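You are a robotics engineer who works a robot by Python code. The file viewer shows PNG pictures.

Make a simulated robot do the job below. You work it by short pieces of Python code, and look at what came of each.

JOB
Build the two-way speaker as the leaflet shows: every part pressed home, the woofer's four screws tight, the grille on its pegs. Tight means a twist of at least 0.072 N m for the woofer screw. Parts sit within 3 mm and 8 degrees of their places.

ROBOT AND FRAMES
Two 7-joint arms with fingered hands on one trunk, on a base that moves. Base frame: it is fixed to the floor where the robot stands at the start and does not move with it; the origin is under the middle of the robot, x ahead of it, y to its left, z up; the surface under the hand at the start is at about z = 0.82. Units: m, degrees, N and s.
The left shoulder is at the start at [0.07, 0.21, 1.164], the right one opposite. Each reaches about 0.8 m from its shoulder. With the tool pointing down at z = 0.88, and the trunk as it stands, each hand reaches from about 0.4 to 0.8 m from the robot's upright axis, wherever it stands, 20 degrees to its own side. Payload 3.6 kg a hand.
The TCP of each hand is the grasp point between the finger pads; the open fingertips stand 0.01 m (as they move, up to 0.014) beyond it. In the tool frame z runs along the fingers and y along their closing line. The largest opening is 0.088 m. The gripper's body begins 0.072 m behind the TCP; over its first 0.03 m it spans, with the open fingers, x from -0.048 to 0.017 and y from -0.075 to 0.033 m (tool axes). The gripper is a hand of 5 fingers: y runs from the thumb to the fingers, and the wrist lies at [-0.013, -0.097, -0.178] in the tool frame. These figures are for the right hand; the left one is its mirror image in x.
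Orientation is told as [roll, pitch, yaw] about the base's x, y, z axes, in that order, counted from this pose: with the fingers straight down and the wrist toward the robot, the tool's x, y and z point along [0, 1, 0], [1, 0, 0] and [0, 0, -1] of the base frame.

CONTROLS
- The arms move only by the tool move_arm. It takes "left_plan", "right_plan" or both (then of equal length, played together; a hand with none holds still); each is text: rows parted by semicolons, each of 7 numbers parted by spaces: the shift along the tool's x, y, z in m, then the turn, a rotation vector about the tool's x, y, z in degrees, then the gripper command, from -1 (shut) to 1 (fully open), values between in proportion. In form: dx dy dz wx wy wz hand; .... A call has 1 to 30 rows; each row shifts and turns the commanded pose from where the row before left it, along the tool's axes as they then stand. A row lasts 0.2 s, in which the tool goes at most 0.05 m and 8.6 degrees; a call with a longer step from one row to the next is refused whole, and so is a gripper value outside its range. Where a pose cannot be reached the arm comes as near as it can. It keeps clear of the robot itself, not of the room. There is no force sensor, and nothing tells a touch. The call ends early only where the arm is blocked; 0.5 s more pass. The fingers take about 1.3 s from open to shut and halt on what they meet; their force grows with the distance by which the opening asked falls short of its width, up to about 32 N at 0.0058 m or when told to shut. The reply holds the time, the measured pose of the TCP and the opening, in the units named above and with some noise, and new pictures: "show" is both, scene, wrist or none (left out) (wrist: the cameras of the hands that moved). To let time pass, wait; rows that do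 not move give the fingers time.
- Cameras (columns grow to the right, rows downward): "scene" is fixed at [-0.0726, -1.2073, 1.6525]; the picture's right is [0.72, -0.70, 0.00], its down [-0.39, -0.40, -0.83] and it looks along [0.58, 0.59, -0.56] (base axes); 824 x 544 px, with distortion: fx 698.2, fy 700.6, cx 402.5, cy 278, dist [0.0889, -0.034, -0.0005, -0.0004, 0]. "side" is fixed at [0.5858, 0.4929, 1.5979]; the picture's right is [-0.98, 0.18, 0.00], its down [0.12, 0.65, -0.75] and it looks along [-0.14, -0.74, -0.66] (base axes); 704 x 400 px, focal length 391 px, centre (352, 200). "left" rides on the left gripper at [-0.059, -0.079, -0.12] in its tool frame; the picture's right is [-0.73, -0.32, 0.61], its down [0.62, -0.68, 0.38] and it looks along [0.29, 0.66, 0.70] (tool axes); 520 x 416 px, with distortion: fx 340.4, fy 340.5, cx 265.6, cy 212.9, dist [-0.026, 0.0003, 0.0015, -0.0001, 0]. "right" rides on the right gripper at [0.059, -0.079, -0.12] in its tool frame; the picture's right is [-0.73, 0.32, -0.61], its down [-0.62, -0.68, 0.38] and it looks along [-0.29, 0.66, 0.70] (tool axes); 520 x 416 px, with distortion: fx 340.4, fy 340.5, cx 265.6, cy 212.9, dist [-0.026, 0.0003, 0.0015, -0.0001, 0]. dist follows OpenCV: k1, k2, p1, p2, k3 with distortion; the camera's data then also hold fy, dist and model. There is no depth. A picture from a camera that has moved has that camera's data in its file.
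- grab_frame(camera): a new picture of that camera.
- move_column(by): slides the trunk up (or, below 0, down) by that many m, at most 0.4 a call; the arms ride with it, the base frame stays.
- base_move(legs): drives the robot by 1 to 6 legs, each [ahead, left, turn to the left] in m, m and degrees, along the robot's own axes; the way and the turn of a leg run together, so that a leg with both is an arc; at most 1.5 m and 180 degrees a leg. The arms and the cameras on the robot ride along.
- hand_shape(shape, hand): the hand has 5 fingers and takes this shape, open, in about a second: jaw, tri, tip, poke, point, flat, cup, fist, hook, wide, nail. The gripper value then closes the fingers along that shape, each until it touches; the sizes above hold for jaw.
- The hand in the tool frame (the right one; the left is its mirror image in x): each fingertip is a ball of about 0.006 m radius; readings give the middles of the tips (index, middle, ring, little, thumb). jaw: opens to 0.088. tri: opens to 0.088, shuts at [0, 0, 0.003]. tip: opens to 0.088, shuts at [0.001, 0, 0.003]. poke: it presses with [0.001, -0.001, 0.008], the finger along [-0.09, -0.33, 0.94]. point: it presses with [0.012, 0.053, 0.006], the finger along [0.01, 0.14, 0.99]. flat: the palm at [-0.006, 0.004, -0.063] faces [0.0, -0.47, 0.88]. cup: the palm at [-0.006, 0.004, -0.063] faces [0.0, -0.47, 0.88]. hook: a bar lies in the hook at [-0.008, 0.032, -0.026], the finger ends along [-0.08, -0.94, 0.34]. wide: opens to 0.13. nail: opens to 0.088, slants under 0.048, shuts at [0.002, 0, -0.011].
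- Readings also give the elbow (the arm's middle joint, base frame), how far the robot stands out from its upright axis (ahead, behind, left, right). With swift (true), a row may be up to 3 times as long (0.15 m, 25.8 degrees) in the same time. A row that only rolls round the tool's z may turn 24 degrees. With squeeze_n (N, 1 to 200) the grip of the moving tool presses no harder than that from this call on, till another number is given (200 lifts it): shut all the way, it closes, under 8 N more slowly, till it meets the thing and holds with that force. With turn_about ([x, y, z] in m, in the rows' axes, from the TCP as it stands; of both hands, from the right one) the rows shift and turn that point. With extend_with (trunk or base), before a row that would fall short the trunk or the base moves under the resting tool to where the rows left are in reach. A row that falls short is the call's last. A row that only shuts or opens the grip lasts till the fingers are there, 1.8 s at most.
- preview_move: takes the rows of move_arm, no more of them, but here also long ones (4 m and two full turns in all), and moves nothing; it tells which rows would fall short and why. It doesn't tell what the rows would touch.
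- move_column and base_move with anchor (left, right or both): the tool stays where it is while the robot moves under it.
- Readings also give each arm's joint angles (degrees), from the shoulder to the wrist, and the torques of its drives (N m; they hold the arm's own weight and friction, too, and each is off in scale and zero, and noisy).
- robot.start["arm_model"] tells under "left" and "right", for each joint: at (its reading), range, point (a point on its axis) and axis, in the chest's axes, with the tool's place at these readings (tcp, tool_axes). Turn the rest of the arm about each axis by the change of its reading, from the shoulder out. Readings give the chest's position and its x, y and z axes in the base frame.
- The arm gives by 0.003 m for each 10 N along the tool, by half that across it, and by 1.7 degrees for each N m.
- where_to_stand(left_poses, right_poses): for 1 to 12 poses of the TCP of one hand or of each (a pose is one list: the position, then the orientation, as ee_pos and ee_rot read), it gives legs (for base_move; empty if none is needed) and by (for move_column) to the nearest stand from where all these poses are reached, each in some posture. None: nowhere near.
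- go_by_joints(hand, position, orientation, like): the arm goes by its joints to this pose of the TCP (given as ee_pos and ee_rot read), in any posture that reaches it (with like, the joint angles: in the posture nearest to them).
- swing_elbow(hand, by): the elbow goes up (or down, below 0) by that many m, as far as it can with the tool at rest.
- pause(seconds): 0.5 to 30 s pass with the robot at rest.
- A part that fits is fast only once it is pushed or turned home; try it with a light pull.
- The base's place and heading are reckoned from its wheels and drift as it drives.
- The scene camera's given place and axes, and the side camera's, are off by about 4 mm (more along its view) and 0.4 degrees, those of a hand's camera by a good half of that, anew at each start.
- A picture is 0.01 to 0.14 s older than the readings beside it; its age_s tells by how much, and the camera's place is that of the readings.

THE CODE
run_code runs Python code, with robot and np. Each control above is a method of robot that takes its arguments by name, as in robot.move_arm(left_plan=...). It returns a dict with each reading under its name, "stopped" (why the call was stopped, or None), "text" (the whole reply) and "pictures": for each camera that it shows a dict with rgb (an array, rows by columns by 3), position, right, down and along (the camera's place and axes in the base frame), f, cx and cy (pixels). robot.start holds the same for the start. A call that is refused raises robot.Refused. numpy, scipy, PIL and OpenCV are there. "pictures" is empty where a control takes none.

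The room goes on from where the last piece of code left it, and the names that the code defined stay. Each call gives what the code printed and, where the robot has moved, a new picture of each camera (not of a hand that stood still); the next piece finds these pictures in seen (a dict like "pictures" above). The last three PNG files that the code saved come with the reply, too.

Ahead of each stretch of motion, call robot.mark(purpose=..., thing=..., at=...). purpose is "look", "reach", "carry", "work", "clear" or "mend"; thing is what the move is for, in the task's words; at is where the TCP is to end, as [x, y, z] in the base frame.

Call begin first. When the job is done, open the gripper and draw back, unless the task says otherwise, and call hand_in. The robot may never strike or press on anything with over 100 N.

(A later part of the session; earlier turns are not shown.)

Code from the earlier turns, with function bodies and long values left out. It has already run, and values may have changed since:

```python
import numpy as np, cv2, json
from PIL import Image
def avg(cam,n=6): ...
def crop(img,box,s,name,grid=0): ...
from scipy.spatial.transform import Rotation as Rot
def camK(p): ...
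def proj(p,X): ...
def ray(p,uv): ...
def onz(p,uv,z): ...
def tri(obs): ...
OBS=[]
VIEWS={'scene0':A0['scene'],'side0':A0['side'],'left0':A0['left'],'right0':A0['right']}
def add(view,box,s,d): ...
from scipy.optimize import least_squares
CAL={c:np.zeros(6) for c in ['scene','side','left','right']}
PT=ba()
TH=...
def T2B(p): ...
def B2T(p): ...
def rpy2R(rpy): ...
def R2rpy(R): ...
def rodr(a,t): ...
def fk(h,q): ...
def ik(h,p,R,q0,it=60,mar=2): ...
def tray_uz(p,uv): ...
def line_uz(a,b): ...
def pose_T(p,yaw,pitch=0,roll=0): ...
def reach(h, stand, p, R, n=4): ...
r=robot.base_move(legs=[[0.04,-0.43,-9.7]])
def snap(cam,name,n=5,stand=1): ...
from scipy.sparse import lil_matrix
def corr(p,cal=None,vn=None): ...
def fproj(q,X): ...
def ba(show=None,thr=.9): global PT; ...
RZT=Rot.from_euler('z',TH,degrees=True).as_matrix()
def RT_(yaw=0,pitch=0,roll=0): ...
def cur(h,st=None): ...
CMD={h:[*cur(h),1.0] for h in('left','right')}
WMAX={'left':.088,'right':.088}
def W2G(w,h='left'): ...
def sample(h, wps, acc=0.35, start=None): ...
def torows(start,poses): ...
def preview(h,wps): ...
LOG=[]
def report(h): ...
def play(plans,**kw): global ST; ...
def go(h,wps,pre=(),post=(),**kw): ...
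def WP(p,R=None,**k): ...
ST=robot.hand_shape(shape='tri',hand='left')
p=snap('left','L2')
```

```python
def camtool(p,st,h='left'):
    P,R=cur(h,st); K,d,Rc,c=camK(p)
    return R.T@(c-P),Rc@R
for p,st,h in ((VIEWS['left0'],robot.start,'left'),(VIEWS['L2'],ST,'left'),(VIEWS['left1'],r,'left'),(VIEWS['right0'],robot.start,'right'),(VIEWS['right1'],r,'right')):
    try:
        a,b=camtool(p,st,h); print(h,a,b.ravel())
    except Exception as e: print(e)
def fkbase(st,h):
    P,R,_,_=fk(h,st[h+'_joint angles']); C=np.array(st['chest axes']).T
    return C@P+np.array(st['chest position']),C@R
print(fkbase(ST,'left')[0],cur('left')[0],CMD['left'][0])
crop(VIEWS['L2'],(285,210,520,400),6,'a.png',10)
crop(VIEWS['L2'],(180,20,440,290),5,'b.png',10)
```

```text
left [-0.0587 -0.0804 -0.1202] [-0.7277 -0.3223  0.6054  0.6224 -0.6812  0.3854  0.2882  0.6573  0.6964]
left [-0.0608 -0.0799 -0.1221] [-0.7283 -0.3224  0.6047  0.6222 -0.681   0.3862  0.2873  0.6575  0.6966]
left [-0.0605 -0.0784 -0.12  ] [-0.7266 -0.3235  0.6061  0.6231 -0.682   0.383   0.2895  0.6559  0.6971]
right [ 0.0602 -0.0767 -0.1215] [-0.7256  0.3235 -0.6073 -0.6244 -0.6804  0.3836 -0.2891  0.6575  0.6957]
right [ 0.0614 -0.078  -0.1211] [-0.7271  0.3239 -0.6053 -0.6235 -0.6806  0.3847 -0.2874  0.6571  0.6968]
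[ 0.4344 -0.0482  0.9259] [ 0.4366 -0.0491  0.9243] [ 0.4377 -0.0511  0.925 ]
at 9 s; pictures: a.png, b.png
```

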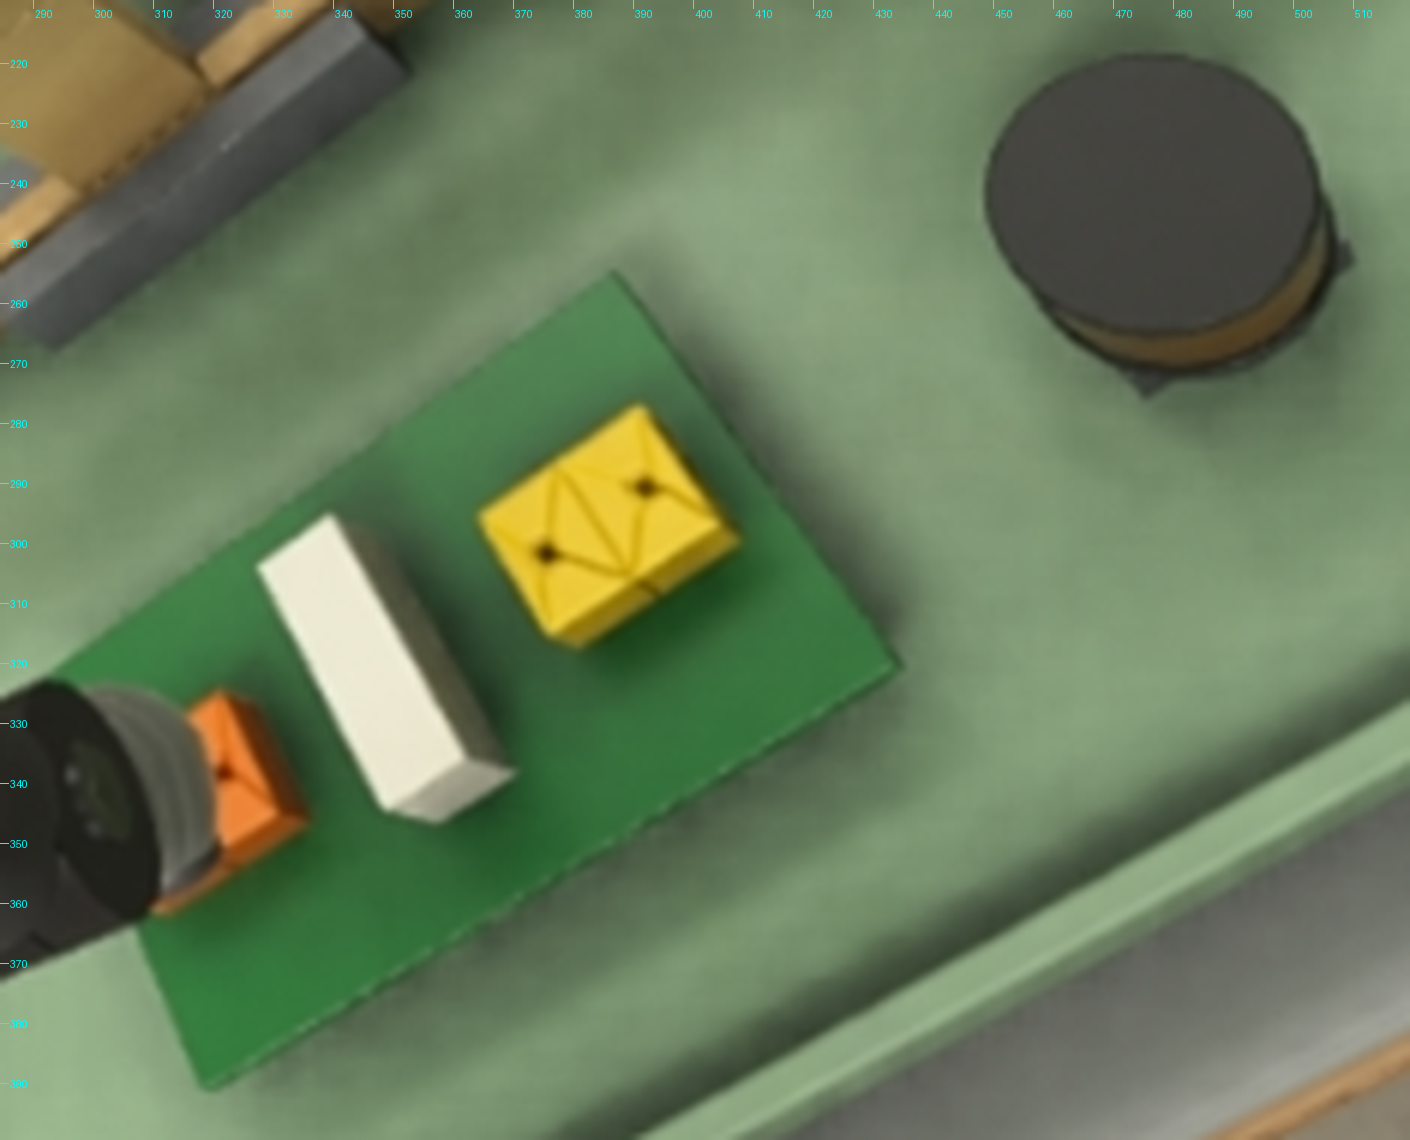

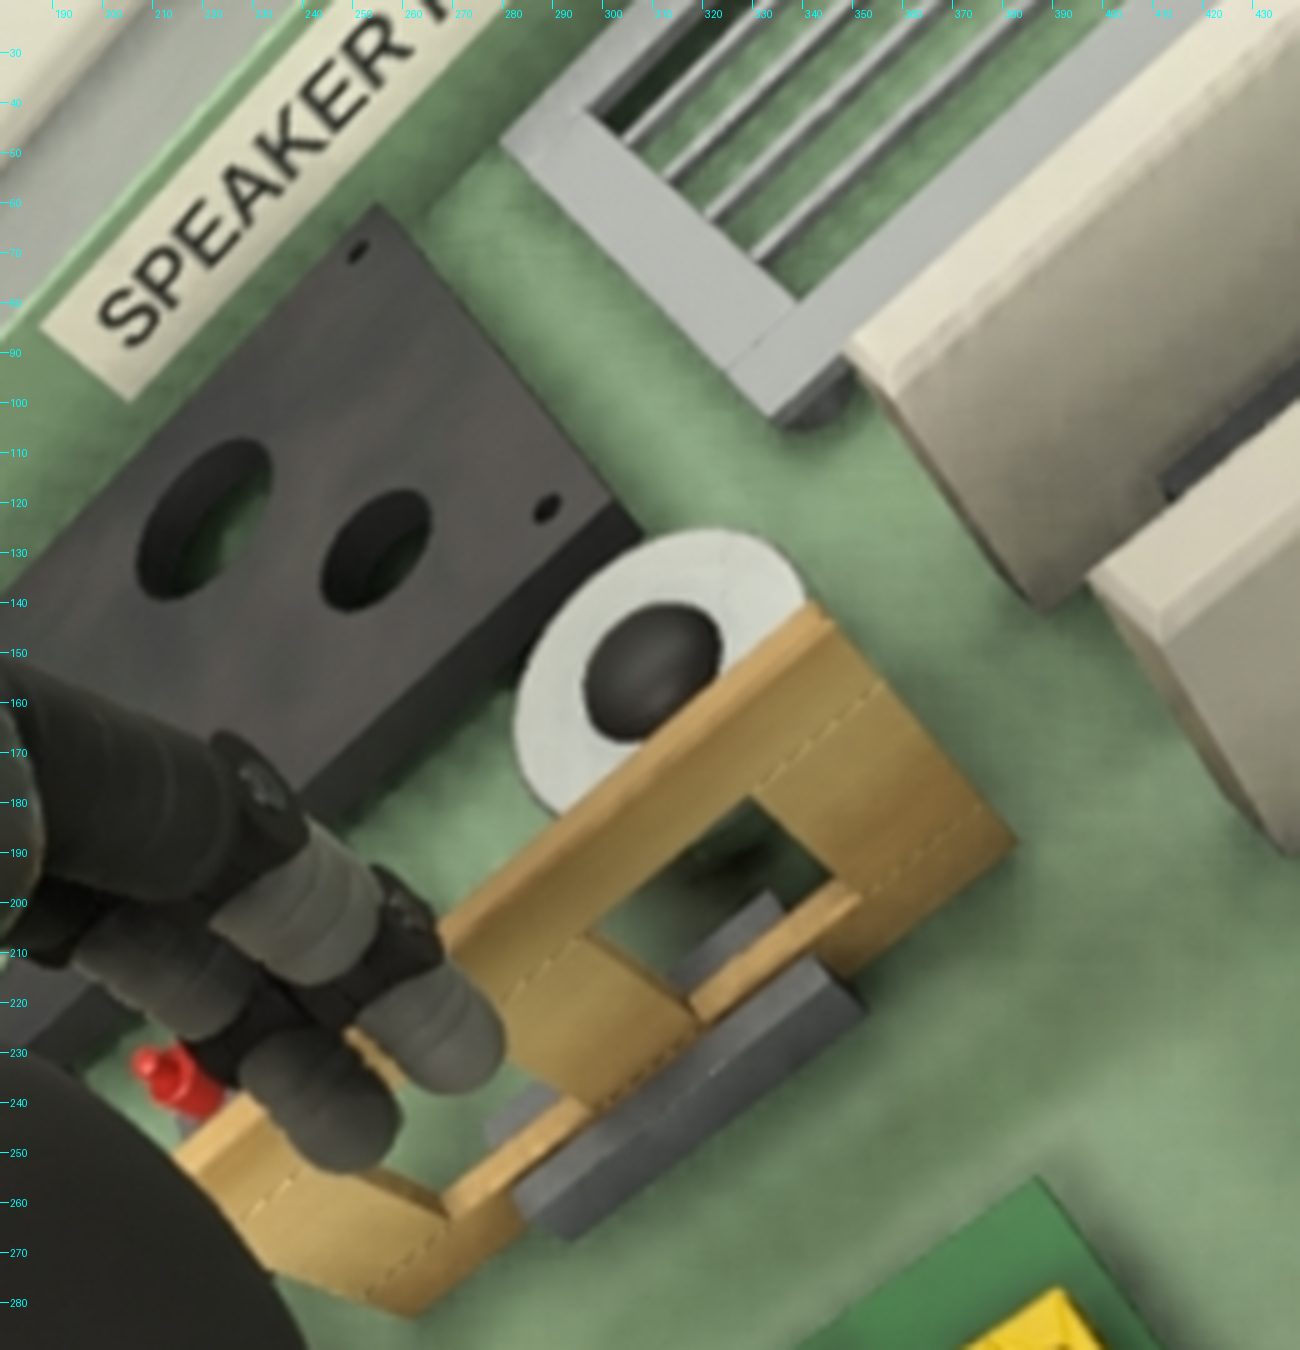

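```python
add('L2',(285,210),6,dict(xo_pm=(613,269),xo_mm=(902,665),xo_mp=(207,1091),xo_ye=(597,521),coil=(1152,194),yh_m=(646,487),yh_p=(547,552),oh_m=(224,771),wb_pm=(330,514),wb_pp=(257,567),wb_mp=(385,809),wb_mm=(465,757)))
add('L2',(180,20),5,dict(bp_pm=(357,251),bp_mm=(547,508),b_tw=(204,519),b_port=(376,550),g_pp=(499,141),g_mp=(771,417),bc_pm=(378,202),bc_mm=(614,496),br_m=(822,611),peg4=(147,1060),padA_p=(866,368),padB_p=(1124,600)))
add('L2',(0,0),2.8,dict(w_mx=(354,1090)))
OBS[:]=[o for o in OBS if not(o[0]=='w_mx' and o[1]=='L2')]
q=corr(VIEWS['L2']); print('woofer hole?',B2T(onz(q,(354/2.8-.5,1090/2.8-.5),.875)))
add('L2',(0,0),2.8,dict(w_py=(354,1090)))
add('side0',(195,185),6.5,dict(wb_pm=(1104,625),wb_mm=(1183,625),wb_pp=(1104,651),wb_mp=(1184,651)))
add('scene0',(155,245),8.5,dict(wb_mp=(178,258),wb_pp=(290,221),wb_pm=(305,237),wb_mm=(188,276)))
ba(show=['xo','wb','coil','br_','pad'])
q=corr(VIEWS['L2'])
def px(box,s,X,Y): return (box[0]+X/s-.5,box[1]+Y/s-.5)
zb=np.mean([PT[n][2] for n in('xo_pm','xo_mm','xo_mp')]); print('board z',zb)
for n,XY in dict(pm=(613,269),mm=(902,665),mp=(207,1091),wbb_mm=(516,772),wbb_mp=(437,823),yb_mm=(741,541),yb_mp=(578,648),ob_mm=(310,820),ob_mp=(165,914)).items(): print(n,B2T(onz(q,px((285,210),6,*XY),zb)))
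def hgt(q,uv_bot,uv_top,zb):
    B=onz(q,uv_bot,zb); zs=np.linspace(zb-.03,zb+.12,1501); e=np.linalg.norm(fproj(q,np.c_[np.tile(B[:2],(len(zs),1)),zs])-np.array(uv_top),axis=1); return zs[e.argmin()]-zb,e.min()
b=(285,210)
print('block h',hgt(q,px(b,6,516,772),px(b,6,465,757),zb),hgt(q,px(b,6,437,823),px(b,6,385,809),zb),'ysock',hgt(q,px(b,6,741,541),px(b,6,718,523),zb),hgt(q,px(b,6,578,648),px(b,6,549,636),zb),'osock',hgt(q,px(b,6,310,820),px(b,6,281,820),zb))
print('cam vs CMD',CMD['left'][1].T@(VIEWS['L2']['position']-CMD['left'][0]))
```

```text
woofer hole? [0.4751 0.211  0.875 ]
scene [ 1.5  1.1 -3. ] [ 0.41 -0.04 -0.07] sd [2.2 2.2 2.7]
side [ 2.5  0.3 -0.1] [ 0.06 -0.07  0.24] sd [2.1 2.2 2.3]
left [-0.8 -0.3  2.3] [ 0.34  0.19 -0.04] sd [1.4 1.4 1.9]
right [-0.   0.  -0.3] [ 0.11 -0.09 -0.12] sd [1.4 1.4 1.9]
st0 [-1.0117 -0.7827] 0.319941262753623
 vn right0 [-0.4  0.2 -0.2] [0.07 0.1  0.02]
 vn right1 [ 0.4 -0.2  0.2] [-0.05 -0.12 -0.05]
 vn left1 [-0.1  0.7 -0.4] [ 0.13  0.01 -0.1 ]
 vn L2 [ 0.2 -0.2  0.4] [ 0.06 -0.03  0.  ]
br_m [ 0.5105 -0.0339  0.8886] sd [1.9 1.6 1.9] []
br_p [0.5109 0.0899 0.8877] sd [1.9 1.7 2. ] []
c_mp [ 0.5434 -0.4182  0.9218] sd [2.  1.8 2. ] [('side0', [-1.0, -0.2])]
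coil [ 0.4309 -0.0521  0.8487] sd [1.8 1.6 1.9] []
padA_m [ 0.5449 -0.1638  0.8842] sd [1.9 1.6 2. ] []
padA_p [ 0.544  -0.0584  0.8833] sd [1.9 1.6 1.8] []
padB_m [ 0.4867 -0.1653  0.884 ] sd [1.9 1.8 1.9] []
padB_p [ 0.4864 -0.059   0.8834] sd [1.8 1.6 1.9] []
peg4 [0.5669 0.1014 0.8559] sd [2.1 2.  2.4] [('scene0', [-8.9, -8.4]), ('side0', [0.0, 13.5]), ('L2', [2.6, -2.8])]
rib0 [ 0.6671 -0.4272  0.8463] sd [2.  1.6 2.3] [('scene0', [1.3, -0.1])]
slotB [ 0.6809 -0.5497  0.8795] sd [2.  1.5 2.1] [('scene0', [1.0, -0.2])]
wb_mm [0.4218 0.0273 0.8499] sd [1.8 1.6 2. ] []
wb_mp [0.4221 0.0374 0.8486] sd [1.8 1.6 2. ] []
wb_pm [0.4496 0.0276 0.8498] sd [1.9 1.6 2. ] []
wb_pp [0.4498 0.0378 0.8487] sd [1.9 1.6 2. ] []
xo_mm [ 0.4123 -0.0094  0.8356] sd [1.8 1.6 2. ] []
xo_mp [0.4121 0.0742 0.8348] sd [1.9 1.7 2. ] []
xo_or [0.4355 0.0591 0.8459] sd [2.  1.8 2. ] []
xo_pm [ 0.4598 -0.009   0.8366] sd [1.9 1.6 2. ] []
xo_pp [0.4591 0.0752 0.8356] sd [2.  1.8 2. ] []
xo_ye [0.4355 0.0054 0.8448] sd [1.8 1.6 2. ] []
board z 0.8356656936584462
pm [ 0.4603 -0.0089  0.8357]
mm [ 0.4123 -0.0094  0.8357]
mp [0.4119 0.0737 0.8357]
wbb_mm [0.4224 0.0278 0.8357]
wbb_mp [0.4223 0.0378 0.8357]
yb_mm [ 0.4294 -0.0037  0.8357]
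yb_mp [0.4293 0.0158 0.8357]
ob_mm [0.4293 0.0502 0.8357]
ob_mp [0.4292 0.0702 0.8357]
block h (np.float64(0.012499999999999956), np.float64(0.08332913210409883)) (np.float64(0.012199999999999989), np.float64(0.22420668313185368)) ysock (np.float64(0.007499999999999951), np.float64(0.4736188528287186)) (np.float64(0.00759999999999994), np.float64(0.11098047797010088)) osock (np.float64(0.006199999999999983), np.float64(1.0503857963732994))
cam vs CMD [-0.0596 -0.0812 -0.1212]
at 9 s; pictures: none, as the robot has not moved
```

```python
OBS[:]=[(('peg3' if (o[0]=='peg4' and o[1]=='L2') else o[0]),o[1],o[2]) for o in OBS]
CT={'left':(np.array([-.059,-.079,-.12]),Rot.from_matrix(np.array([[-0.7275,-0.3228,0.6054],[0.6226,-0.6814,0.3849],[0.2883,0.6569,0.6967]])).as_matrix()),
    'right':(np.array([.059,-.079,-.12]),Rot.from_matrix(np.array([[-0.7272,0.3232,-0.6058],[-0.6231,-0.6810,0.3845],[-0.2883,0.6571,0.6965]])).as_matrix())}
def toolcam(h,cal=True):
    p=dict(VIEWS[h+'1']); p['position']=CT[h][0]; p['right'],p['down'],p['along']=CT[h][1]
    return corr(p,vn=np.zeros(6)) if cal else p
from PIL import ImageDraw
def overlay(p,box,s,name,circles=(),lines=(),pts=(),grid=10):
    crop(p,box,s,name,grid); im=Image.open(name); d=ImageDraw.Draw(im)
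    f=lambda uv:((uv[0]+.5-box[0])*s,(uv[1]+.5-box[1])*s)
    for uv,rad,col in circles:
        X,Y=f(uv); d.ellipse([X-rad*s,Y-rad*s,X+rad*s,Y+rad*s],outline=col)
    for l,col in lines: d.line([f(uv) for uv in l],fill=col,width=1)
    for uv,col in pts:
        X,Y=f(uv); d.line([(X-6,Y),(X+6,Y)],fill=col); d.line([(X,Y-6),(X,Y+6)],fill=col)
    im.save(name)
def tipcirc(h,tips,cal=True,col=(0,255,0)):
    q=toolcam(h,cal); out=[]
    for t in tips:
        out.append((fproj(q,np.array(t))[0],.006*340/((np.array(t)-q['position'])@q['along']),col))
    return out
ba(show=['wb'])
tips=[ST['left_fingertips'][i] for i in(0,1,4)]
overlay(VIEWS['L2'],(200,180,340,380),7,'a.png',circles=tipcirc('left',tips)+tipcirc('left',tips,False,(255,0,0)))
```

```text
scene [ 1.2  0.9 -3.2] [ 0.42 -0.06 -0.05] sd [2.2 2.2 2.7]
side [ 2.6  0.  -0.1] [ 0.09 -0.06  0.23] sd [2.1 2.2 2.3]
left [-0.7 -0.4  2.6] [ 0.34  0.2  -0.03] sd [1.4 1.4 1.9]
right [-0.  0. -0.] [ 0.1  -0.09 -0.12] sd [1.4 1.4 1.9]
st0 [-0.8827 -0.5994] 0.3045722377207787
 vn right0 [-0.4  0.2 -0.2] [0.07 0.1  0.02]
 vn right1 [ 0.4 -0.2  0.2] [-0.05 -0.12 -0.05]
 vn left1 [-0.1  0.7 -0.4] [ 0.12  0.01 -0.1 ]
 vn L2 [ 0.2 -0.2  0.4] [ 0.07 -0.02 -0.  ]
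c_mp [ 0.5437 -0.4181  0.9215] sd [2.  1.8 2. ] [('side0', [-1.0, -0.2])]
rib0 [ 0.6675 -0.4272  0.846 ] sd [2.  1.6 2.3] [('scene0', [1.3, -0.1])]
slotB [ 0.6813 -0.5497  0.8792] sd [2.  1.5 2.1] [('scene0', [1.0, -0.2])]
wb_mm [0.4221 0.0275 0.8495] sd [1.8 1.6 2. ] []
wb_mp [0.4224 0.0376 0.8482] sd [1.8 1.6 2. ] []
wb_pm [0.4499 0.0278 0.8493] sd [1.9 1.6 2. ] []
wb_pp [0.4502 0.0381 0.8482] sd [1.9 1.6 2. ] []
at 9 s; pictures: a.png
```

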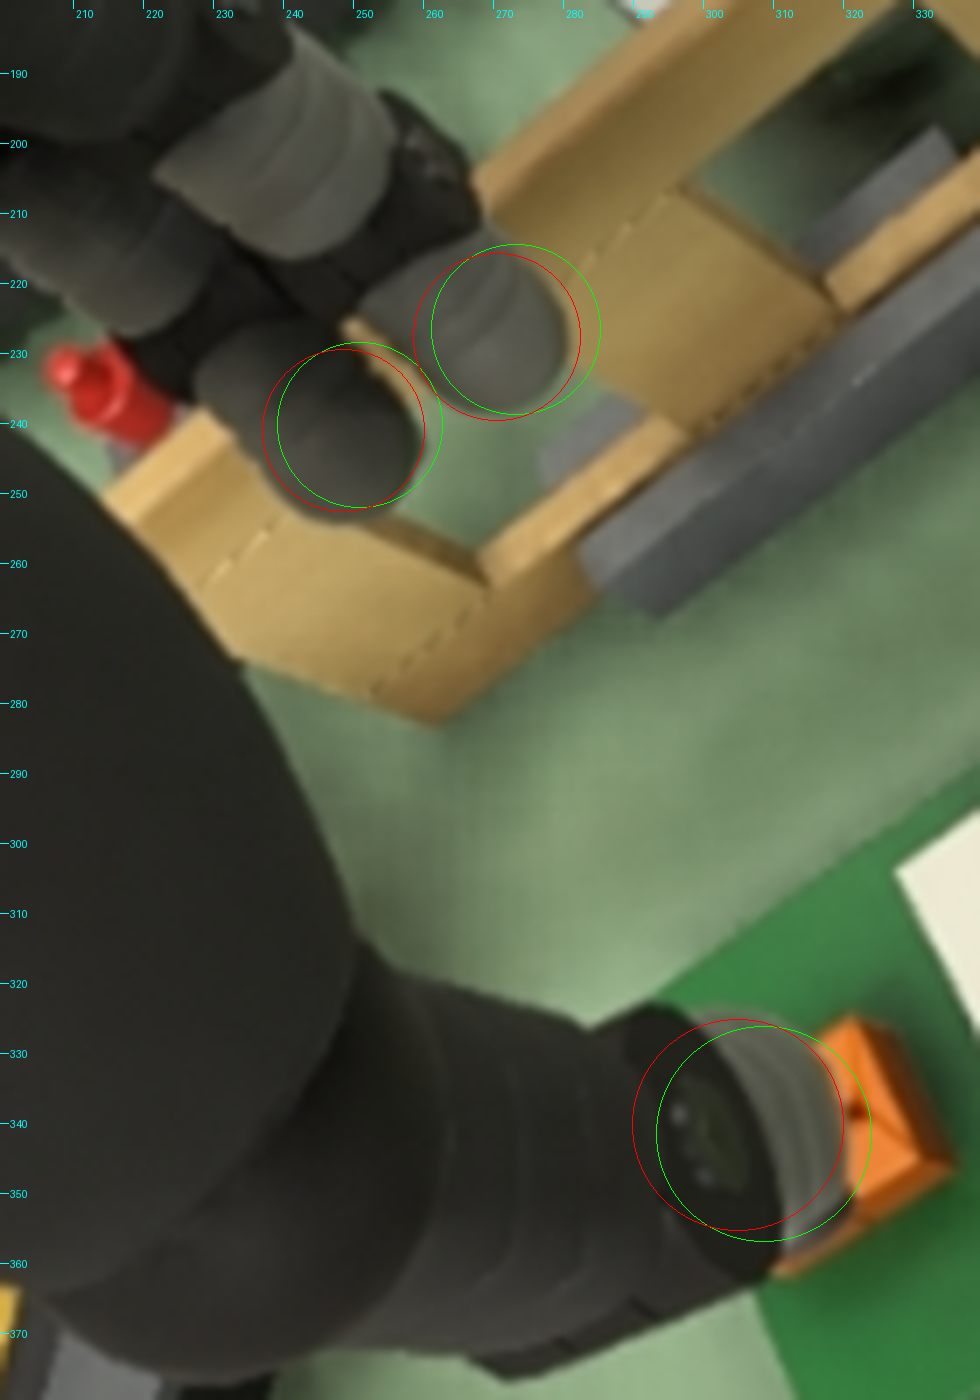

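```python
TIPOBS={'left':[((-0.0068,0.0277,0.0037),(269.3,226.9)),((0.0071,0.0294,0.0027),(248.3,242.4)),((0.0001,-0.0298,0.0031),(305.3,340.6))],'right':[]}
import inspect
src_ba=None
def ba(show=None,thr=1.0,quiet=False):
    global PT
    cnt={}
    for o in OBS: cnt[o[0]]=cnt.get(o[0],0)+1
    names=sorted(n for n in cnt if cnt[n]>1); idx={n:i for i,n in enumerate(names)}
    X0=np.array([PT[n] if n in PT else tri([(corr(VIEWS[v]),uv) for n2,v,uv in OBS if n2==n])[0] for n in names])
    cams=['scene','side','left','right']; byv={}
    for n,v,uv in OBS:
        if n in idx: byv.setdefault(v,[]).append((idx[n],uv))
    hv=[v for v in byv if VIEWS[v]['cam'] in('left','right')]
    n0=27+6*len(hv)
    I={v:np.array([i for i,_ in l]) for v,l in byv.items()}; U={v:np.array([u for _,u in l]) for v,l in byv.items()}
    pri=np.r_[np.concatenate([(1 if c in('scene','side') else .6)*np.array([.003,.003,.006,.005,.005,.005]) for c in cams]),[.01,.01,.015],np.concatenate([[.0007 if VIEWS[v].get('stand',1) else .0015]*3+[.0015]*3 for v in hv])]
    TC={h:toolcam(h,False) for h in('left','right')}
    def f(x):
        cal={c:x[i*6:i*6+6] for i,c in enumerate(cams)}; cal['st0']=x[24:27]
        X=x[n0:].reshape(-1,3); r=[]
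        for v in byv:
            vn=x[27+6*hv.index(v):33+6*hv.index(v)] if v in hv else np.zeros(6)
            r.append(((fproj(corr(VIEWS[v],cal,vn),X[I[v]])-U[v])/0.4).ravel())
        for h in TC:
            if TIPOBS[h]: r.append(((fproj(corr(TC[h],cal,np.zeros(6)),np.array([a for a,_ in TIPOBS[h]]))-np.array([b for _,b in TIPOBS[h]]))/1.2).ravel())
        r.append(x[:n0]/pri)
        return np.concatenate(r)
    x0=np.r_[np.concatenate([CAL[c] for c in cams]),CAL['st0'],np.concatenate([VIEWS[v].get('vn',np.zeros(6)) for v in hv]),X0.ravel()]
    m=len(f(x0)); S=lil_matrix((m,len(x0)),dtype=int); row=0
    for v in byv:
        ci=cams.index(VIEWS[v]['cam']); k=2*len(I[v])
        S[row:row+k,ci*6:ci*6+6]=1; S[row:row+k,24:27]=1
        if v in hv: S[row:row+k,27+6*hv.index(v):33+6*hv.index(v)]=1
        for j,i in enumerate(I[v]): S[row+2*j:row+2*j+2,n0+3*i:n0+3*i+3]=1
        row+=k
    for h in TC:
        k=2*len(TIPOBS[h]); ci=cams.index(h)
        if k: S[row:row+k,ci*6:ci*6+6]=1
        row+=k
    for i in range(n0): S[row+i,i]=1
    from scipy.optimize._numdiff import approx_derivative,group_columns
    S=S.tocsr(); grp=group_columns(S); x=x0.copy()
    for it in range(8):
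        r=f(x); J=approx_derivative(f,x,method='2-point',abs_step=1e-6,sparsity=(S,grp)).toarray()
        w=1/np.sqrt(1+(r/1.5)**2); w[-n0:]=1
        H=J.T@(J*w[:,None]); dx=np.linalg.solve(H+1e-3*np.eye(len(x)),-J.T@(w*r)); x+=dx
        if np.abs(dx).max()<1e-5: break
    for ci,c in enumerate(cams): CAL[c]=x[ci*6:ci*6+6]
    CAL['st0']=x[24:27]
    for i,v in enumerate(hv): VIEWS[v]['vn']=x[27+6*i:33+6*i]
    PT={n:x[n0:].reshape(-1,3)[i] for n,i in idx.items()}
    if not quiet:
        for ci,c in enumerate(cams): print(c,np.round(CAL[c][:3]*1000,1),np.round(np.degrees(CAL[c][3:]),2))
        print('st0',CAL['st0'][:2]*1000,np.degrees(CAL['st0'][2]))
    for v in hv[-3:]: print(' vn',v,np.round(VIEWS[v]['vn'][:3]*1000,1),np.round(np.degrees(VIEWS[v]['vn'][3:]),2))
    for n in names:
        bad=[(v,np.round(fproj(corr(VIEWS[v]),PT[n])[0]-uv,1).tolist()) for n2,v,uv in OBS if n2==n and np.abs(fproj(corr(VIEWS[v]),PT[n])[0]-uv).max()>thr]
        if bad or (show and any(n.startswith(s) for s in show)): print(n,B2T(PT[n]),bad)
ba(show=['wb','xo'])
def snap(cam,name,n=5,stand=1):
    p=avg(cam,n); p['cam']=cam; p['stand']=stand; VIEWS[name]=p
    if cam in CMD:
        p['cmd']=[CMD[cam][0].copy(),CMD[cam][1].copy()]; p['ee']=cur(cam); p['tips']=ST[cam+'_fingertips']
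        K,d,Rc,c=camK(p); Rt=Rc.T@CT[cam][1]; Pt=c-Rt@CT[cam][0]; p['tool']=(Pt,Rt)
        print(name,'tool by cam pose',B2T(Pt),'minus cmd',np.round(B2T(Pt-CMD[cam][0])*1000,1),np.round(RZT.T@Rot.from_matrix(Rt@CMD[cam][1].T).as_rotvec(degrees=True),2))
    return p
snap('left','L2b',1)
wb=B2T(np.mean([PT[n] for n in PT if n.startswith('wb_')],0)); print(wb)
off=np.array([-.001,.0015,-.0003])
go('left',[WP(np.array([wb[0],wb[1],.868])-off,RT_(0),v=.1)])
p=snap('left','L3')
crop(p,(200,170,440,390),6,'a.png',10)
```

```text
scene [ 0.9  1.  -4. ] [ 0.43 -0.12 -0.05]
side [ 2.  -0.3  0.8] [ 0.06 -0.07  0.18]
left [ 0.6 -0.7  1.5] [ 0.33  0.18 -0.05]
right [0.7 0.3 0.9] [ 0.12 -0.15 -0.11]
st0 [-1.8757 -1.1966] 0.34941378098955095
 vn right1 [ 0.4 -0.1  0.3] [-0.02 -0.07 -0.02]
 vn left1 [-0.2  0.8 -0.6] [ 0.07  0.02 -0.08]
 vn L2 [ 0.2 -0.3  0.5] [ 0.06 -0.01  0.01]
c_mp [ 0.543  -0.4196  0.9217] [('side0', [-1.0, -0.2])]
rib0 [ 0.6666 -0.4287  0.8463] [('scene0', [1.2, -0.1])]
wb_mm [0.4214 0.0259 0.8495] []
wb_mp [0.4217 0.036  0.8482] []
wb_pm [0.4492 0.0261 0.8493] []
wb_pp [0.4495 0.0364 0.8483] []
xo_mm [ 0.4119 -0.0109  0.8351] []
xo_mp [0.4117 0.0728 0.8344] []
xo_or [0.4351 0.0575 0.8454] []
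xo_pm [ 0.4594 -0.0105  0.8362] []
xo_pp [0.4588 0.0736 0.8351] []
xo_ye [0.4351 0.0039 0.8444] []
L2b tool by cam pose [0.4378 0.0248 0.9264] minus cmd [-2.2 -0.2  1.4] [ 0.12 -0.04  0.1 ]
[0.4355 0.0311 0.8488]
TEXT: ["left joints allow a turn about the tool's z of: [110.0, -60.0]"]
left t 10.4 T [0.4353 0.0311 0.8698] rpy [0.1 0.  0.1] err mm [-1.1  1.6  1.5] deg [0.1 0.  0.1] w 0.0446 chest 1.1656 
   q [111.6, 114.1, -128.4, 121.4, 62.4, -43.0, 16.8] 
   tq [2.37, -4.53, 4.54, 1.07, -0.15, 0.52, 0.05] stopped None
L3 tool by cam pose [0.4355 0.0294 0.8693] minus cmd [-0.9 -0.2  1. ] [0.15 0.08 0.08]
at 10 s; pictures: scene, left, side, a.png
```

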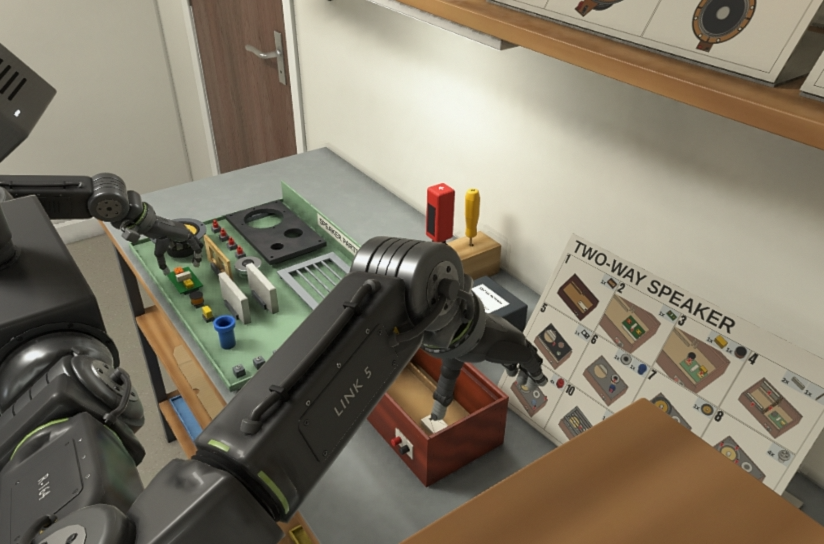

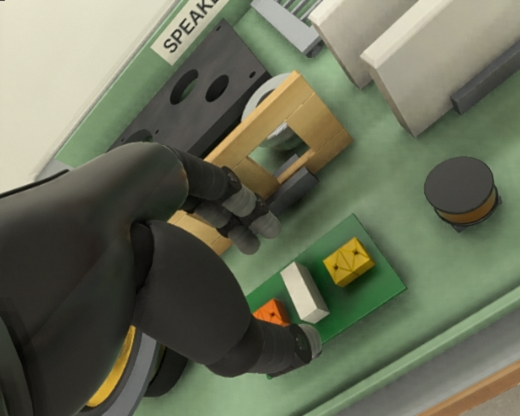

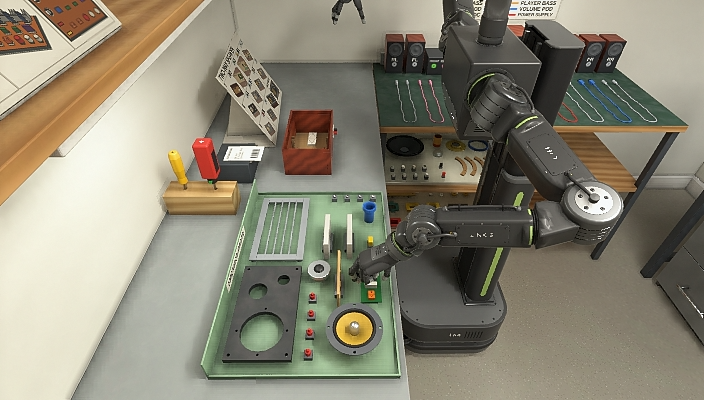

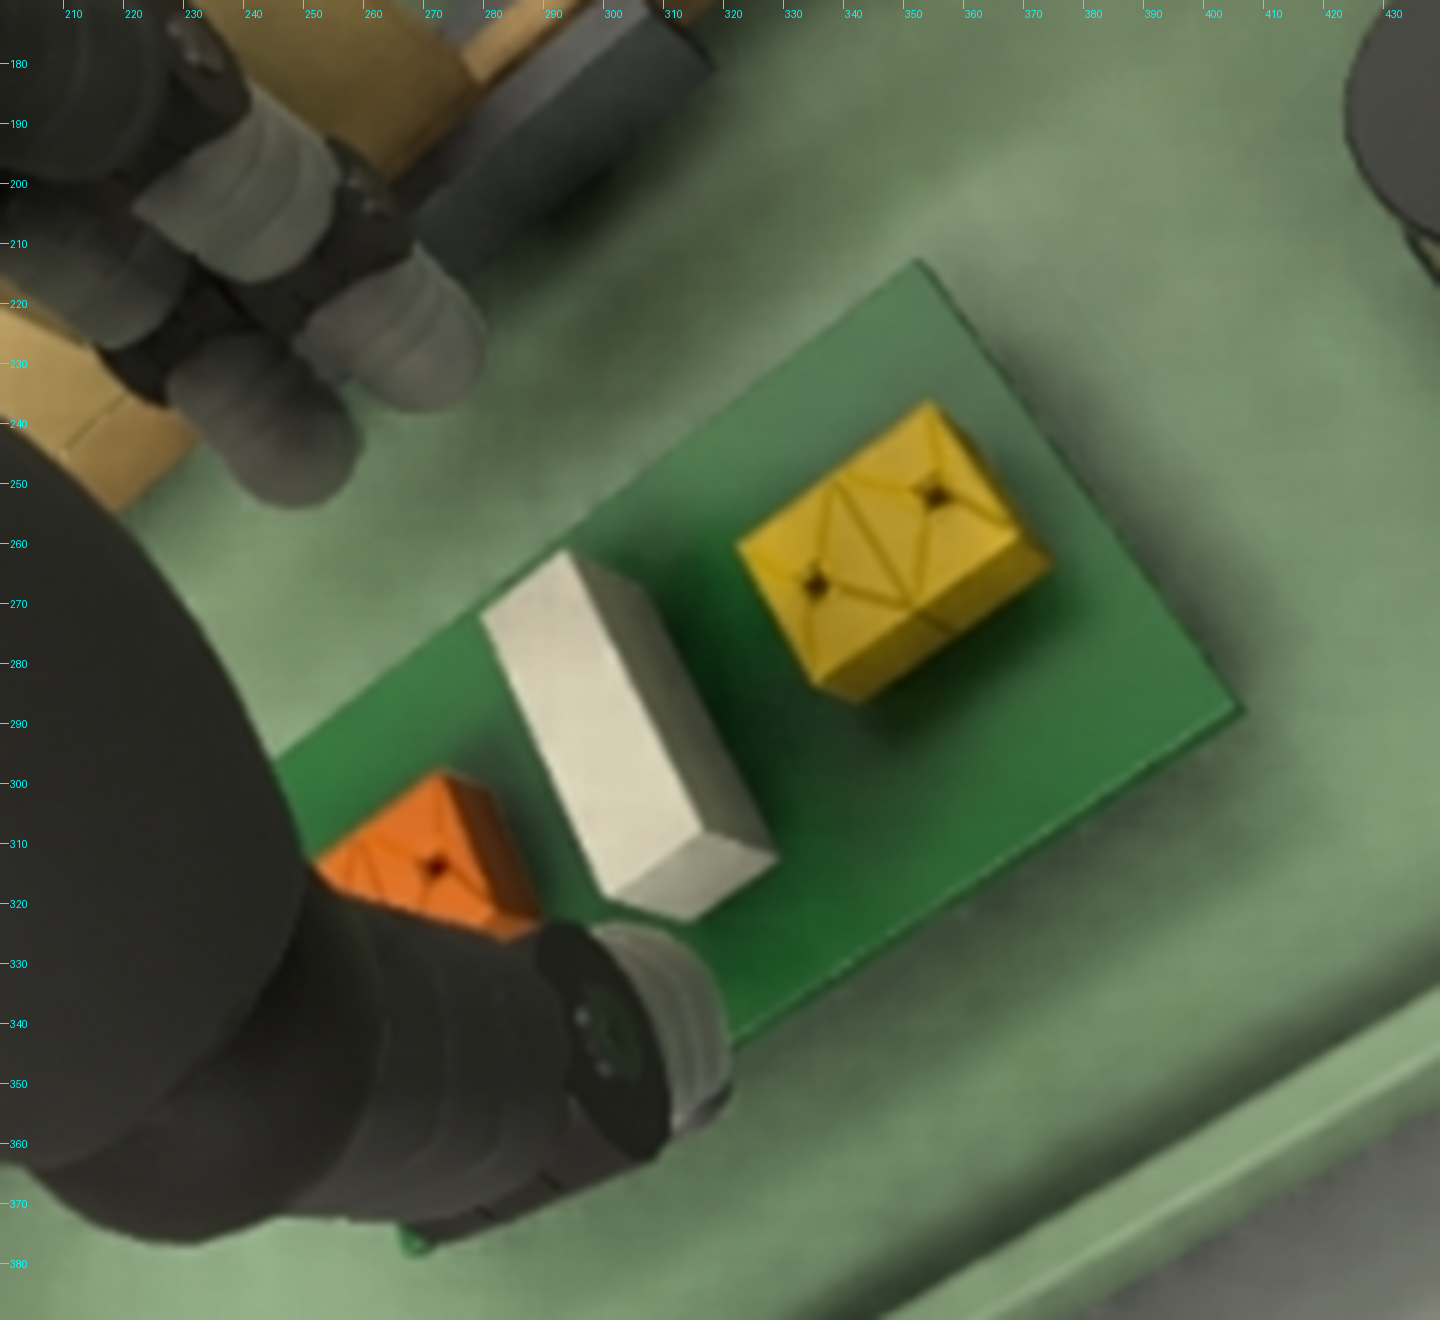

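```python
add('L3',(200,170),6,dict(xo_pm=(916,258),xo_mm=(1236,706),xo_mp=(408,1255),yh_m=(936,496),yh_p=(816,585),oh_m=(436,867),wb_pm=(566,549),wb_pp=(480,615),wb_mp=(606,894),wb_mm=(702,828),
   ys_pm=(930,398),ys_pp=(736,545),ys_mp=(814,684),ys_mm=(1020,535),wbb_mm=(779,857),wbb_mp=(688,923),os_pm=(440,769)))
add('L2',(285,210),6,dict(xo_mm=(897,662),ys_pm=(640,402),ys_pp=(477,516),ys_mp=(549,636),ys_mm=(719,522),wbb_mm=(516,772),wbb_mp=(437,823),os_pm=(221,688)))
def boardmodel(hb=.012,hs=.0075,ys=.027):
    M={}
    for a,sa in(('p',1),('m',-1)):
        for b,sb in(('p',1),('m',-1)):
            M['xo_'+a+b]=[sa*.024,sb*.042,0]; M['wb_'+a+b]=[sa*.014,sb*.005,hb]; M['wbb_'+a+b]=[sa*.014,sb*.005,0]
            M['ys_'+a+b]=[sa*.007,-ys+sb*.010,hs]; M['os_'+a+b]=[sa*.007,ys+sb*.010,hs]
    M['yh_m']=[0,-ys-.006,hs];M['yh_p']=[0,-ys+.006,hs];M['oh_m']=[0,ys-.006,hs];M['oh_p']=[0,ys+.006,hs]
    return {k:np.array(v) for k,v in M.items()}
def vobs(view): return {n:uv for n,v,uv in OBS if v==view}
def fitpose(M,views,x0,free=(0,1,2,3,4,5),verbose=True,cams=None):
    # pose in table frame: u,v,z,rx,ry,rz(deg)
    x0=np.array(x0,float); D=[]
    for i,v in enumerate(views):
        o=vobs(v); ns=[n for n in o if n in M]
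        D.append((corr(VIEWS[v]) if cams is None else cams[i],ns,np.array([M[n] for n in ns]),np.array([o[n] for n in ns])))
    def full(y):
        x=x0.copy(); x[list(free)]=y; return x
    def f(y):
        x=full(y); R=Rot.from_rotvec(x[3:],degrees=True).as_matrix()
        return np.concatenate([(fproj(q,T2B(P@R.T+x[:3]))-U).ravel() for q,ns,P,U in D])
    s=least_squares(f,x0[list(free)],x_scale=np.array([.001]*3+[1]*3)[list(free)],loss='soft_l1',f_scale=.6)
    x=full(s.x); r=f(s.x)
    if verbose:
        ns=sum([d[1] for d in D],[]); r2=r.reshape(-1,2)
        try: sd_=np.sqrt(np.diag(np.linalg.inv(s.jac.T@s.jac)))*max(.3,np.sqrt(np.mean(r**2)))
        except Exception: sd_=np.zeros(len(free))
        print(views,'pose',x[:3],np.round(x[3:],2),'rms',np.sqrt(np.mean(r**2)).round(2),'sd',np.round(sd_*np.array([1000]*3+[1]*3)[list(free)],2),[(n,np.round(e,1).tolist()) for n,e in zip(ns,r2) if np.abs(e).max()>.9])
    return x
ba(show=['wb','xo','ys','yh','oh','os'])
BM=boardmodel()
for v in('L2','L3'):
    fitpose(BM,[v],[.4355,.031,.835,0,0,0],cams=[corr(VIEWS[v],vn=np.zeros(6))])
    fitpose(BM,[v],[.4355,.031,.835,0,0,0],free=(0,1,2,5),cams=[corr(VIEWS[v],vn=np.zeros(6))])
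```

```text
scene [ 0.9  1.1 -3.6] [ 0.43 -0.12 -0.05]
side [ 2.1 -0.4  1.2] [ 0.06 -0.06  0.17]
left [ 0.6 -0.7  1.4] [ 0.31  0.17 -0.04]
right [0.7 0.3 1. ] [ 0.12 -0.15 -0.11]
st0 [-1.756  -1.1048] 0.3238795768654544
 vn left1 [-0.2  0.8 -0.6] [ 0.07  0.02 -0.08]
 vn L2 [ 0.2 -0.6  0.7] [ 0.04 -0.01 -0.02]
 vn L3 [ 0.1  0.3 -0.2] [ 0.01 -0.    0.04]
c_mp [ 0.5431 -0.4196  0.9217] [('side0', [-1.1, -0.2])]
oh_m [0.4354 0.0517 0.8439] []
os_pm [0.4433 0.0483 0.8431] []
rib0 [ 0.6667 -0.4289  0.8465] [('scene0', [1.2, -0.1])]
wb_mm [0.4218 0.0257 0.8495] []
wb_mp [0.4222 0.0357 0.8485] []
wb_pm [0.4496 0.0261 0.849 ] []
wb_pp [0.4499 0.0362 0.8484] []
wbb_mm [0.422  0.0259 0.8367] []
wbb_mp [0.4223 0.0362 0.8352] []
xo_mm [ 0.4126 -0.0107  0.8351] []
xo_mp [0.4121 0.0727 0.8349] []
xo_or [0.4356 0.0574 0.8455] []
xo_pm [ 0.4598 -0.0105  0.8361] []
xo_pp [0.4593 0.0735 0.8353] []
xo_ye [0.4355 0.0038 0.8445] []
yh_m [ 0.4358 -0.002   0.8439] []
yh_p [0.4361 0.0101 0.8432] []
ys_mm [ 0.4295 -0.0057  0.8429] []
ys_mp [0.429  0.0142 0.8436] []
ys_pm [ 0.443 -0.006  0.844] []
ys_pp [0.4425 0.0139 0.8447] []
['L2'] pose [0.4357 0.0315 0.8353] [-0.65  0.1   0.15] rms 0.32 sd [0.18 0.17 0.45 0.48 0.49 0.16] []
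['L2'] pose [0.4358 0.0317 0.8351] [0.  0.  0.3] rms 0.34 sd [0.16 0.13 0.45 0.13] [('xo_mp', [-1.2, 0.2])]
['L3'] pose [0.4368 0.0313 0.8354] [-0.2   0.24  0.08] rms 0.42 sd [0.22 0.19 0.4  0.51 0.53 0.22] [('xo_mp', [-1.1, 0.2])]
['L3'] pose [0.4368 0.0313 0.8353] [0.   0.   0.13] rms 0.43 sd [0.18 0.13 0.36 0.14] [('xo_mp', [-1.2, 0.1]), ('wb_mp', [0.4, 0.9])]
at 10 s; pictures: none, as the robot has not moved
```

```python
def rel(h,d,R=None,**k):
    w=dict(p=CMD[h][0]+T2B(d),**k)
    if R is not None: w['R']=R
    return w
def hold(h,g,n=1,at=None):
    a=CMD[h] if at is None else at
    return [(a[0].copy(),a[1].copy(),g)]*n
ps=sample('left',[rel('left',[.0012,.0019,-.0235],v=.06)])
play({'left':ps+hold('left',-1,1,ps[-1])},squeeze_n=15)
print(ST['left_fingertips'])
p=snap('left','L4')
crop(p,(200,170,440,390),6,'a.png',10)
```

```text
TEXT: ["left joints allow a turn about the tool's z of: [120.0, -60.0]"]
left t 13.3 T [0.4342 0.0338 0.846 ] rpy [0.  0.  0.1] err mm [-3.5  2.3  1.2] deg [0.  0.  0.1] w 0.0182 chest 1.1649 
   q [105.2, 110.4, -129.0, 119.0, 59.2, -35.8, 21.5] 
   tq [4.19, -4.41, 4.72, 1.49, -0.07, 1.02, 0.08] stopped None
[[-0.0086, 0.0148, 0.0035], [0.0077, 0.0116, 0.002], [0.0212, -0.0056, -0.0505], [0.0297, -0.007, -0.0554], [-0.0013, -0.0165, 0.0029]]
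L4 tool by cam pose [0.4337 0.032  0.8459] minus cmd [-4.   0.5  1.1] [ 0.18 -0.    0.2 ]
at 13 s; pictures: scene, left, side, a.png
```

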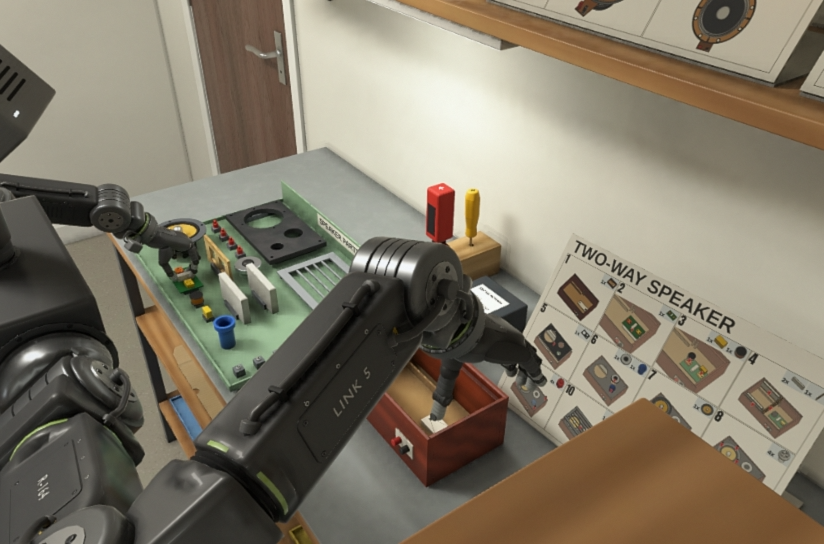

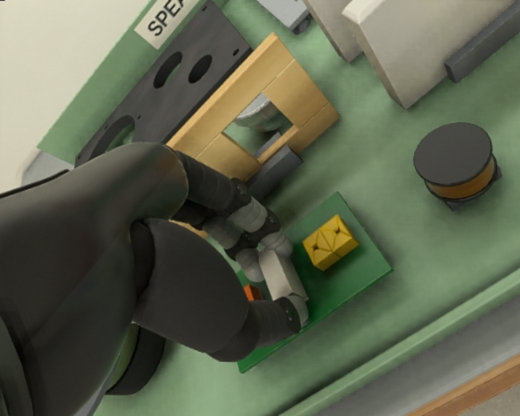

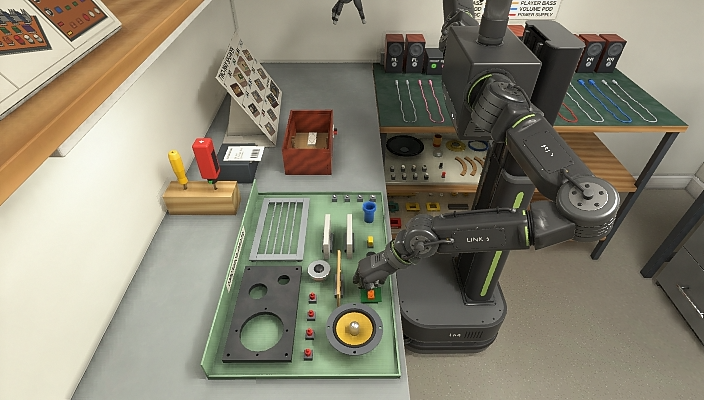

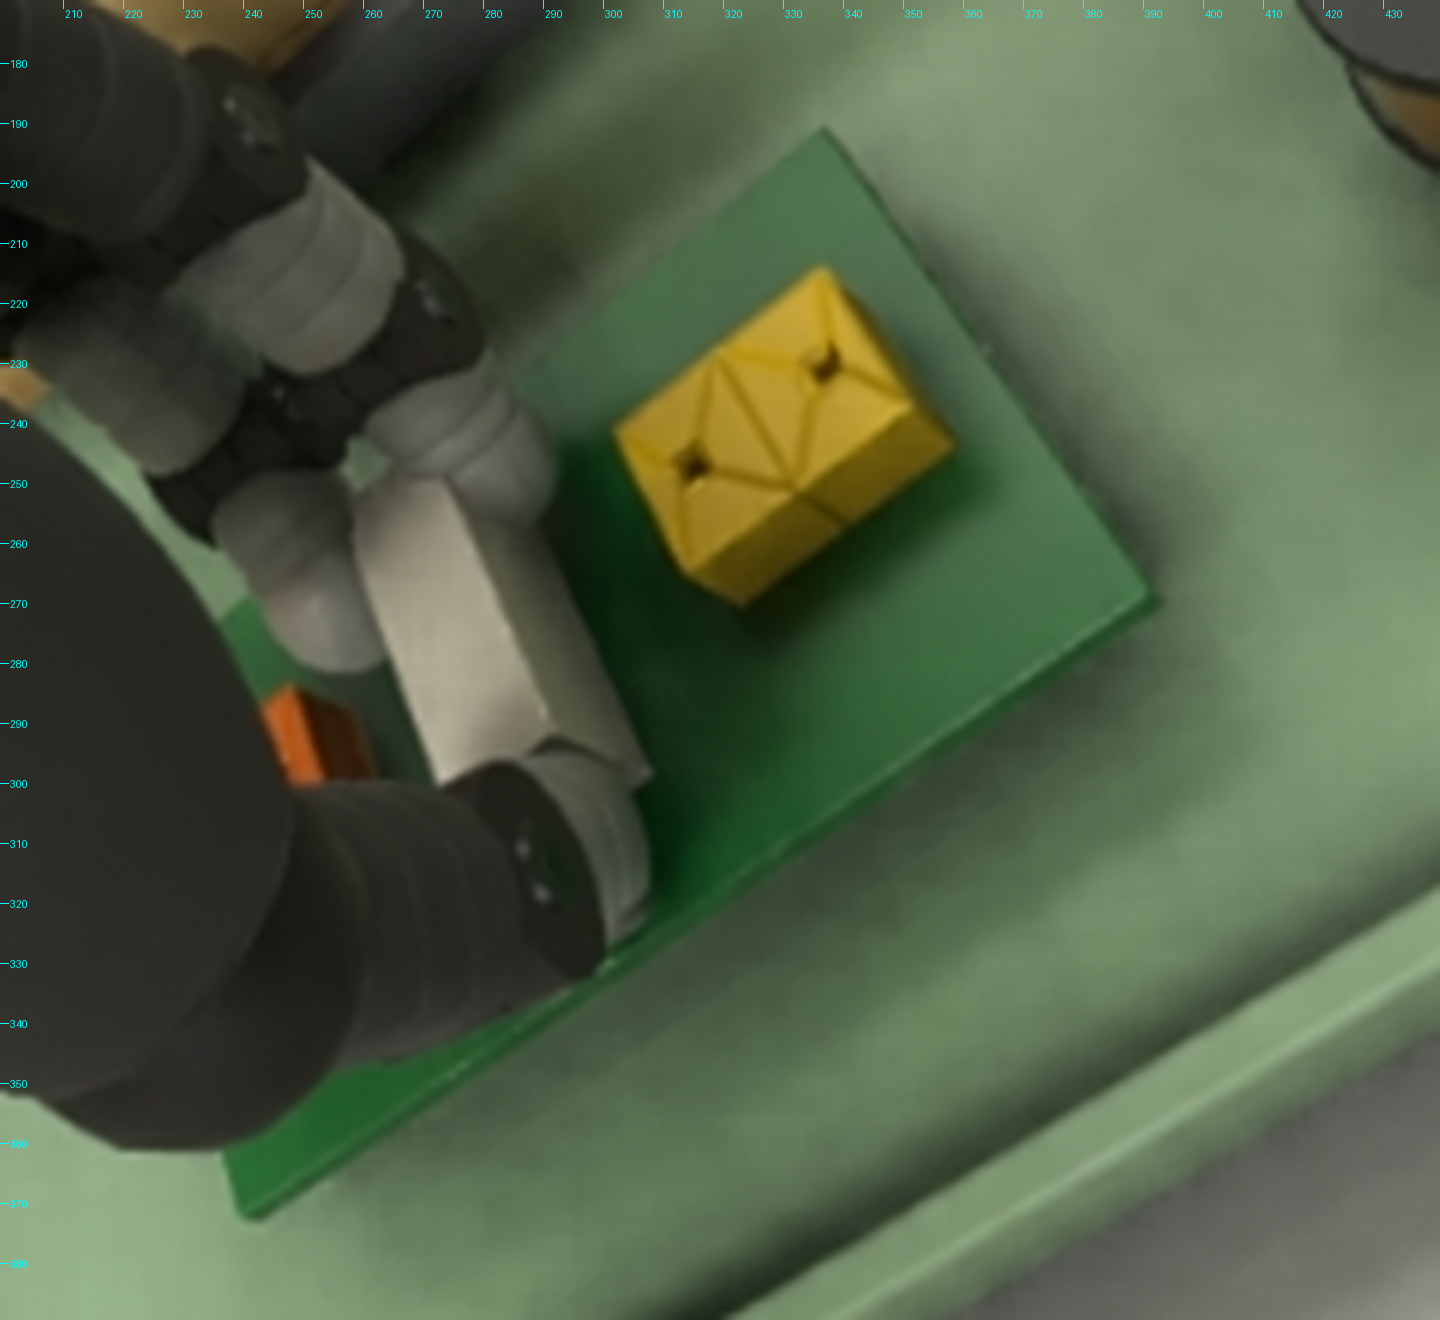

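```python
add('L4',(200,170),6,dict(xo_pm=(822,125),xo_mm=(1150,592),xo_mp=(239,1212),yh_m=(823,366),yh_p=(694,467),ys_pm=(822,263),ys_pp=(612,428),ys_mp=(686,571),ys_mm=(912,405),wbb_mm=(654,773),wb_mm=(551,724),os_pm=(291,684)))
x=fitpose(BM,['L4'],[.4355,.031,.835,0,0,0])
OBS4=[o for o in OBS if o[1]=='L4']; OBS[:]=[o for o in OBS if o[1]!='L4']
```

```text
['L4'] pose [0.4358 0.031  0.8348] [ 0.05  1.97 -0.01] rms 0.53 sd [0.32 0.22 0.51 0.63 0.7  0.32] [('wb_mm', [1.4, 1.2])]
at 13 s; pictures: none, as the robot has not moved
```

```python
robot.mark(purpose='mend',thing='crossover board (grip it by its edges)',at=T2B([.4365,.0315,.837]).round(3).tolist())
CMDg=W2G(.062)
pre=hold('left',CMDg,1)
ps=sample('left',[rel('left',[.0003,-.0003,-.009],v=.04)],start=[CMD['left'][0],CMD['left'][1],CMDg])
play({'left':pre+ps+hold('left',-1,1,ps[-1])},squeeze_n=12)
print(ST['left_fingertips'])
p=snap('left','L5')
crop(p,(200,160,440,380),6,'a.png',10)
```

```text
TEXT: ["left joints allow a turn about the tool's z of: [10.0, -70.0]"]
left t 16.9 T [0.4364 0.0334 0.8363] rpy [0.  0.  0.2] err mm [-1.6  2.2  0.5] deg [0.  0.  0.2] w 0.0421 chest 1.1635 
   q [100.2, 108.4, -127.0, 118.4, 57.4, -32.7, 24.7] 
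   tq [3.67, -2.77, 4.44, 0.79, -0.11, 0.48, 0.08] stopped None
[[-0.0074, 0.0267, 0.0033], [0.0075, 0.0276, 0.0033], [0.0212, -0.0056, -0.0505], [0.03, -0.0059, -0.0561], [0.0001, -0.0279, 0.0028]]
L5 tool by cam pose [0.4365 0.0316 0.8377] minus cmd [-1.5  0.4  1.9] [0.24 0.01 0.04]
at 17 s; pictures: scene, left, side, a.png
```

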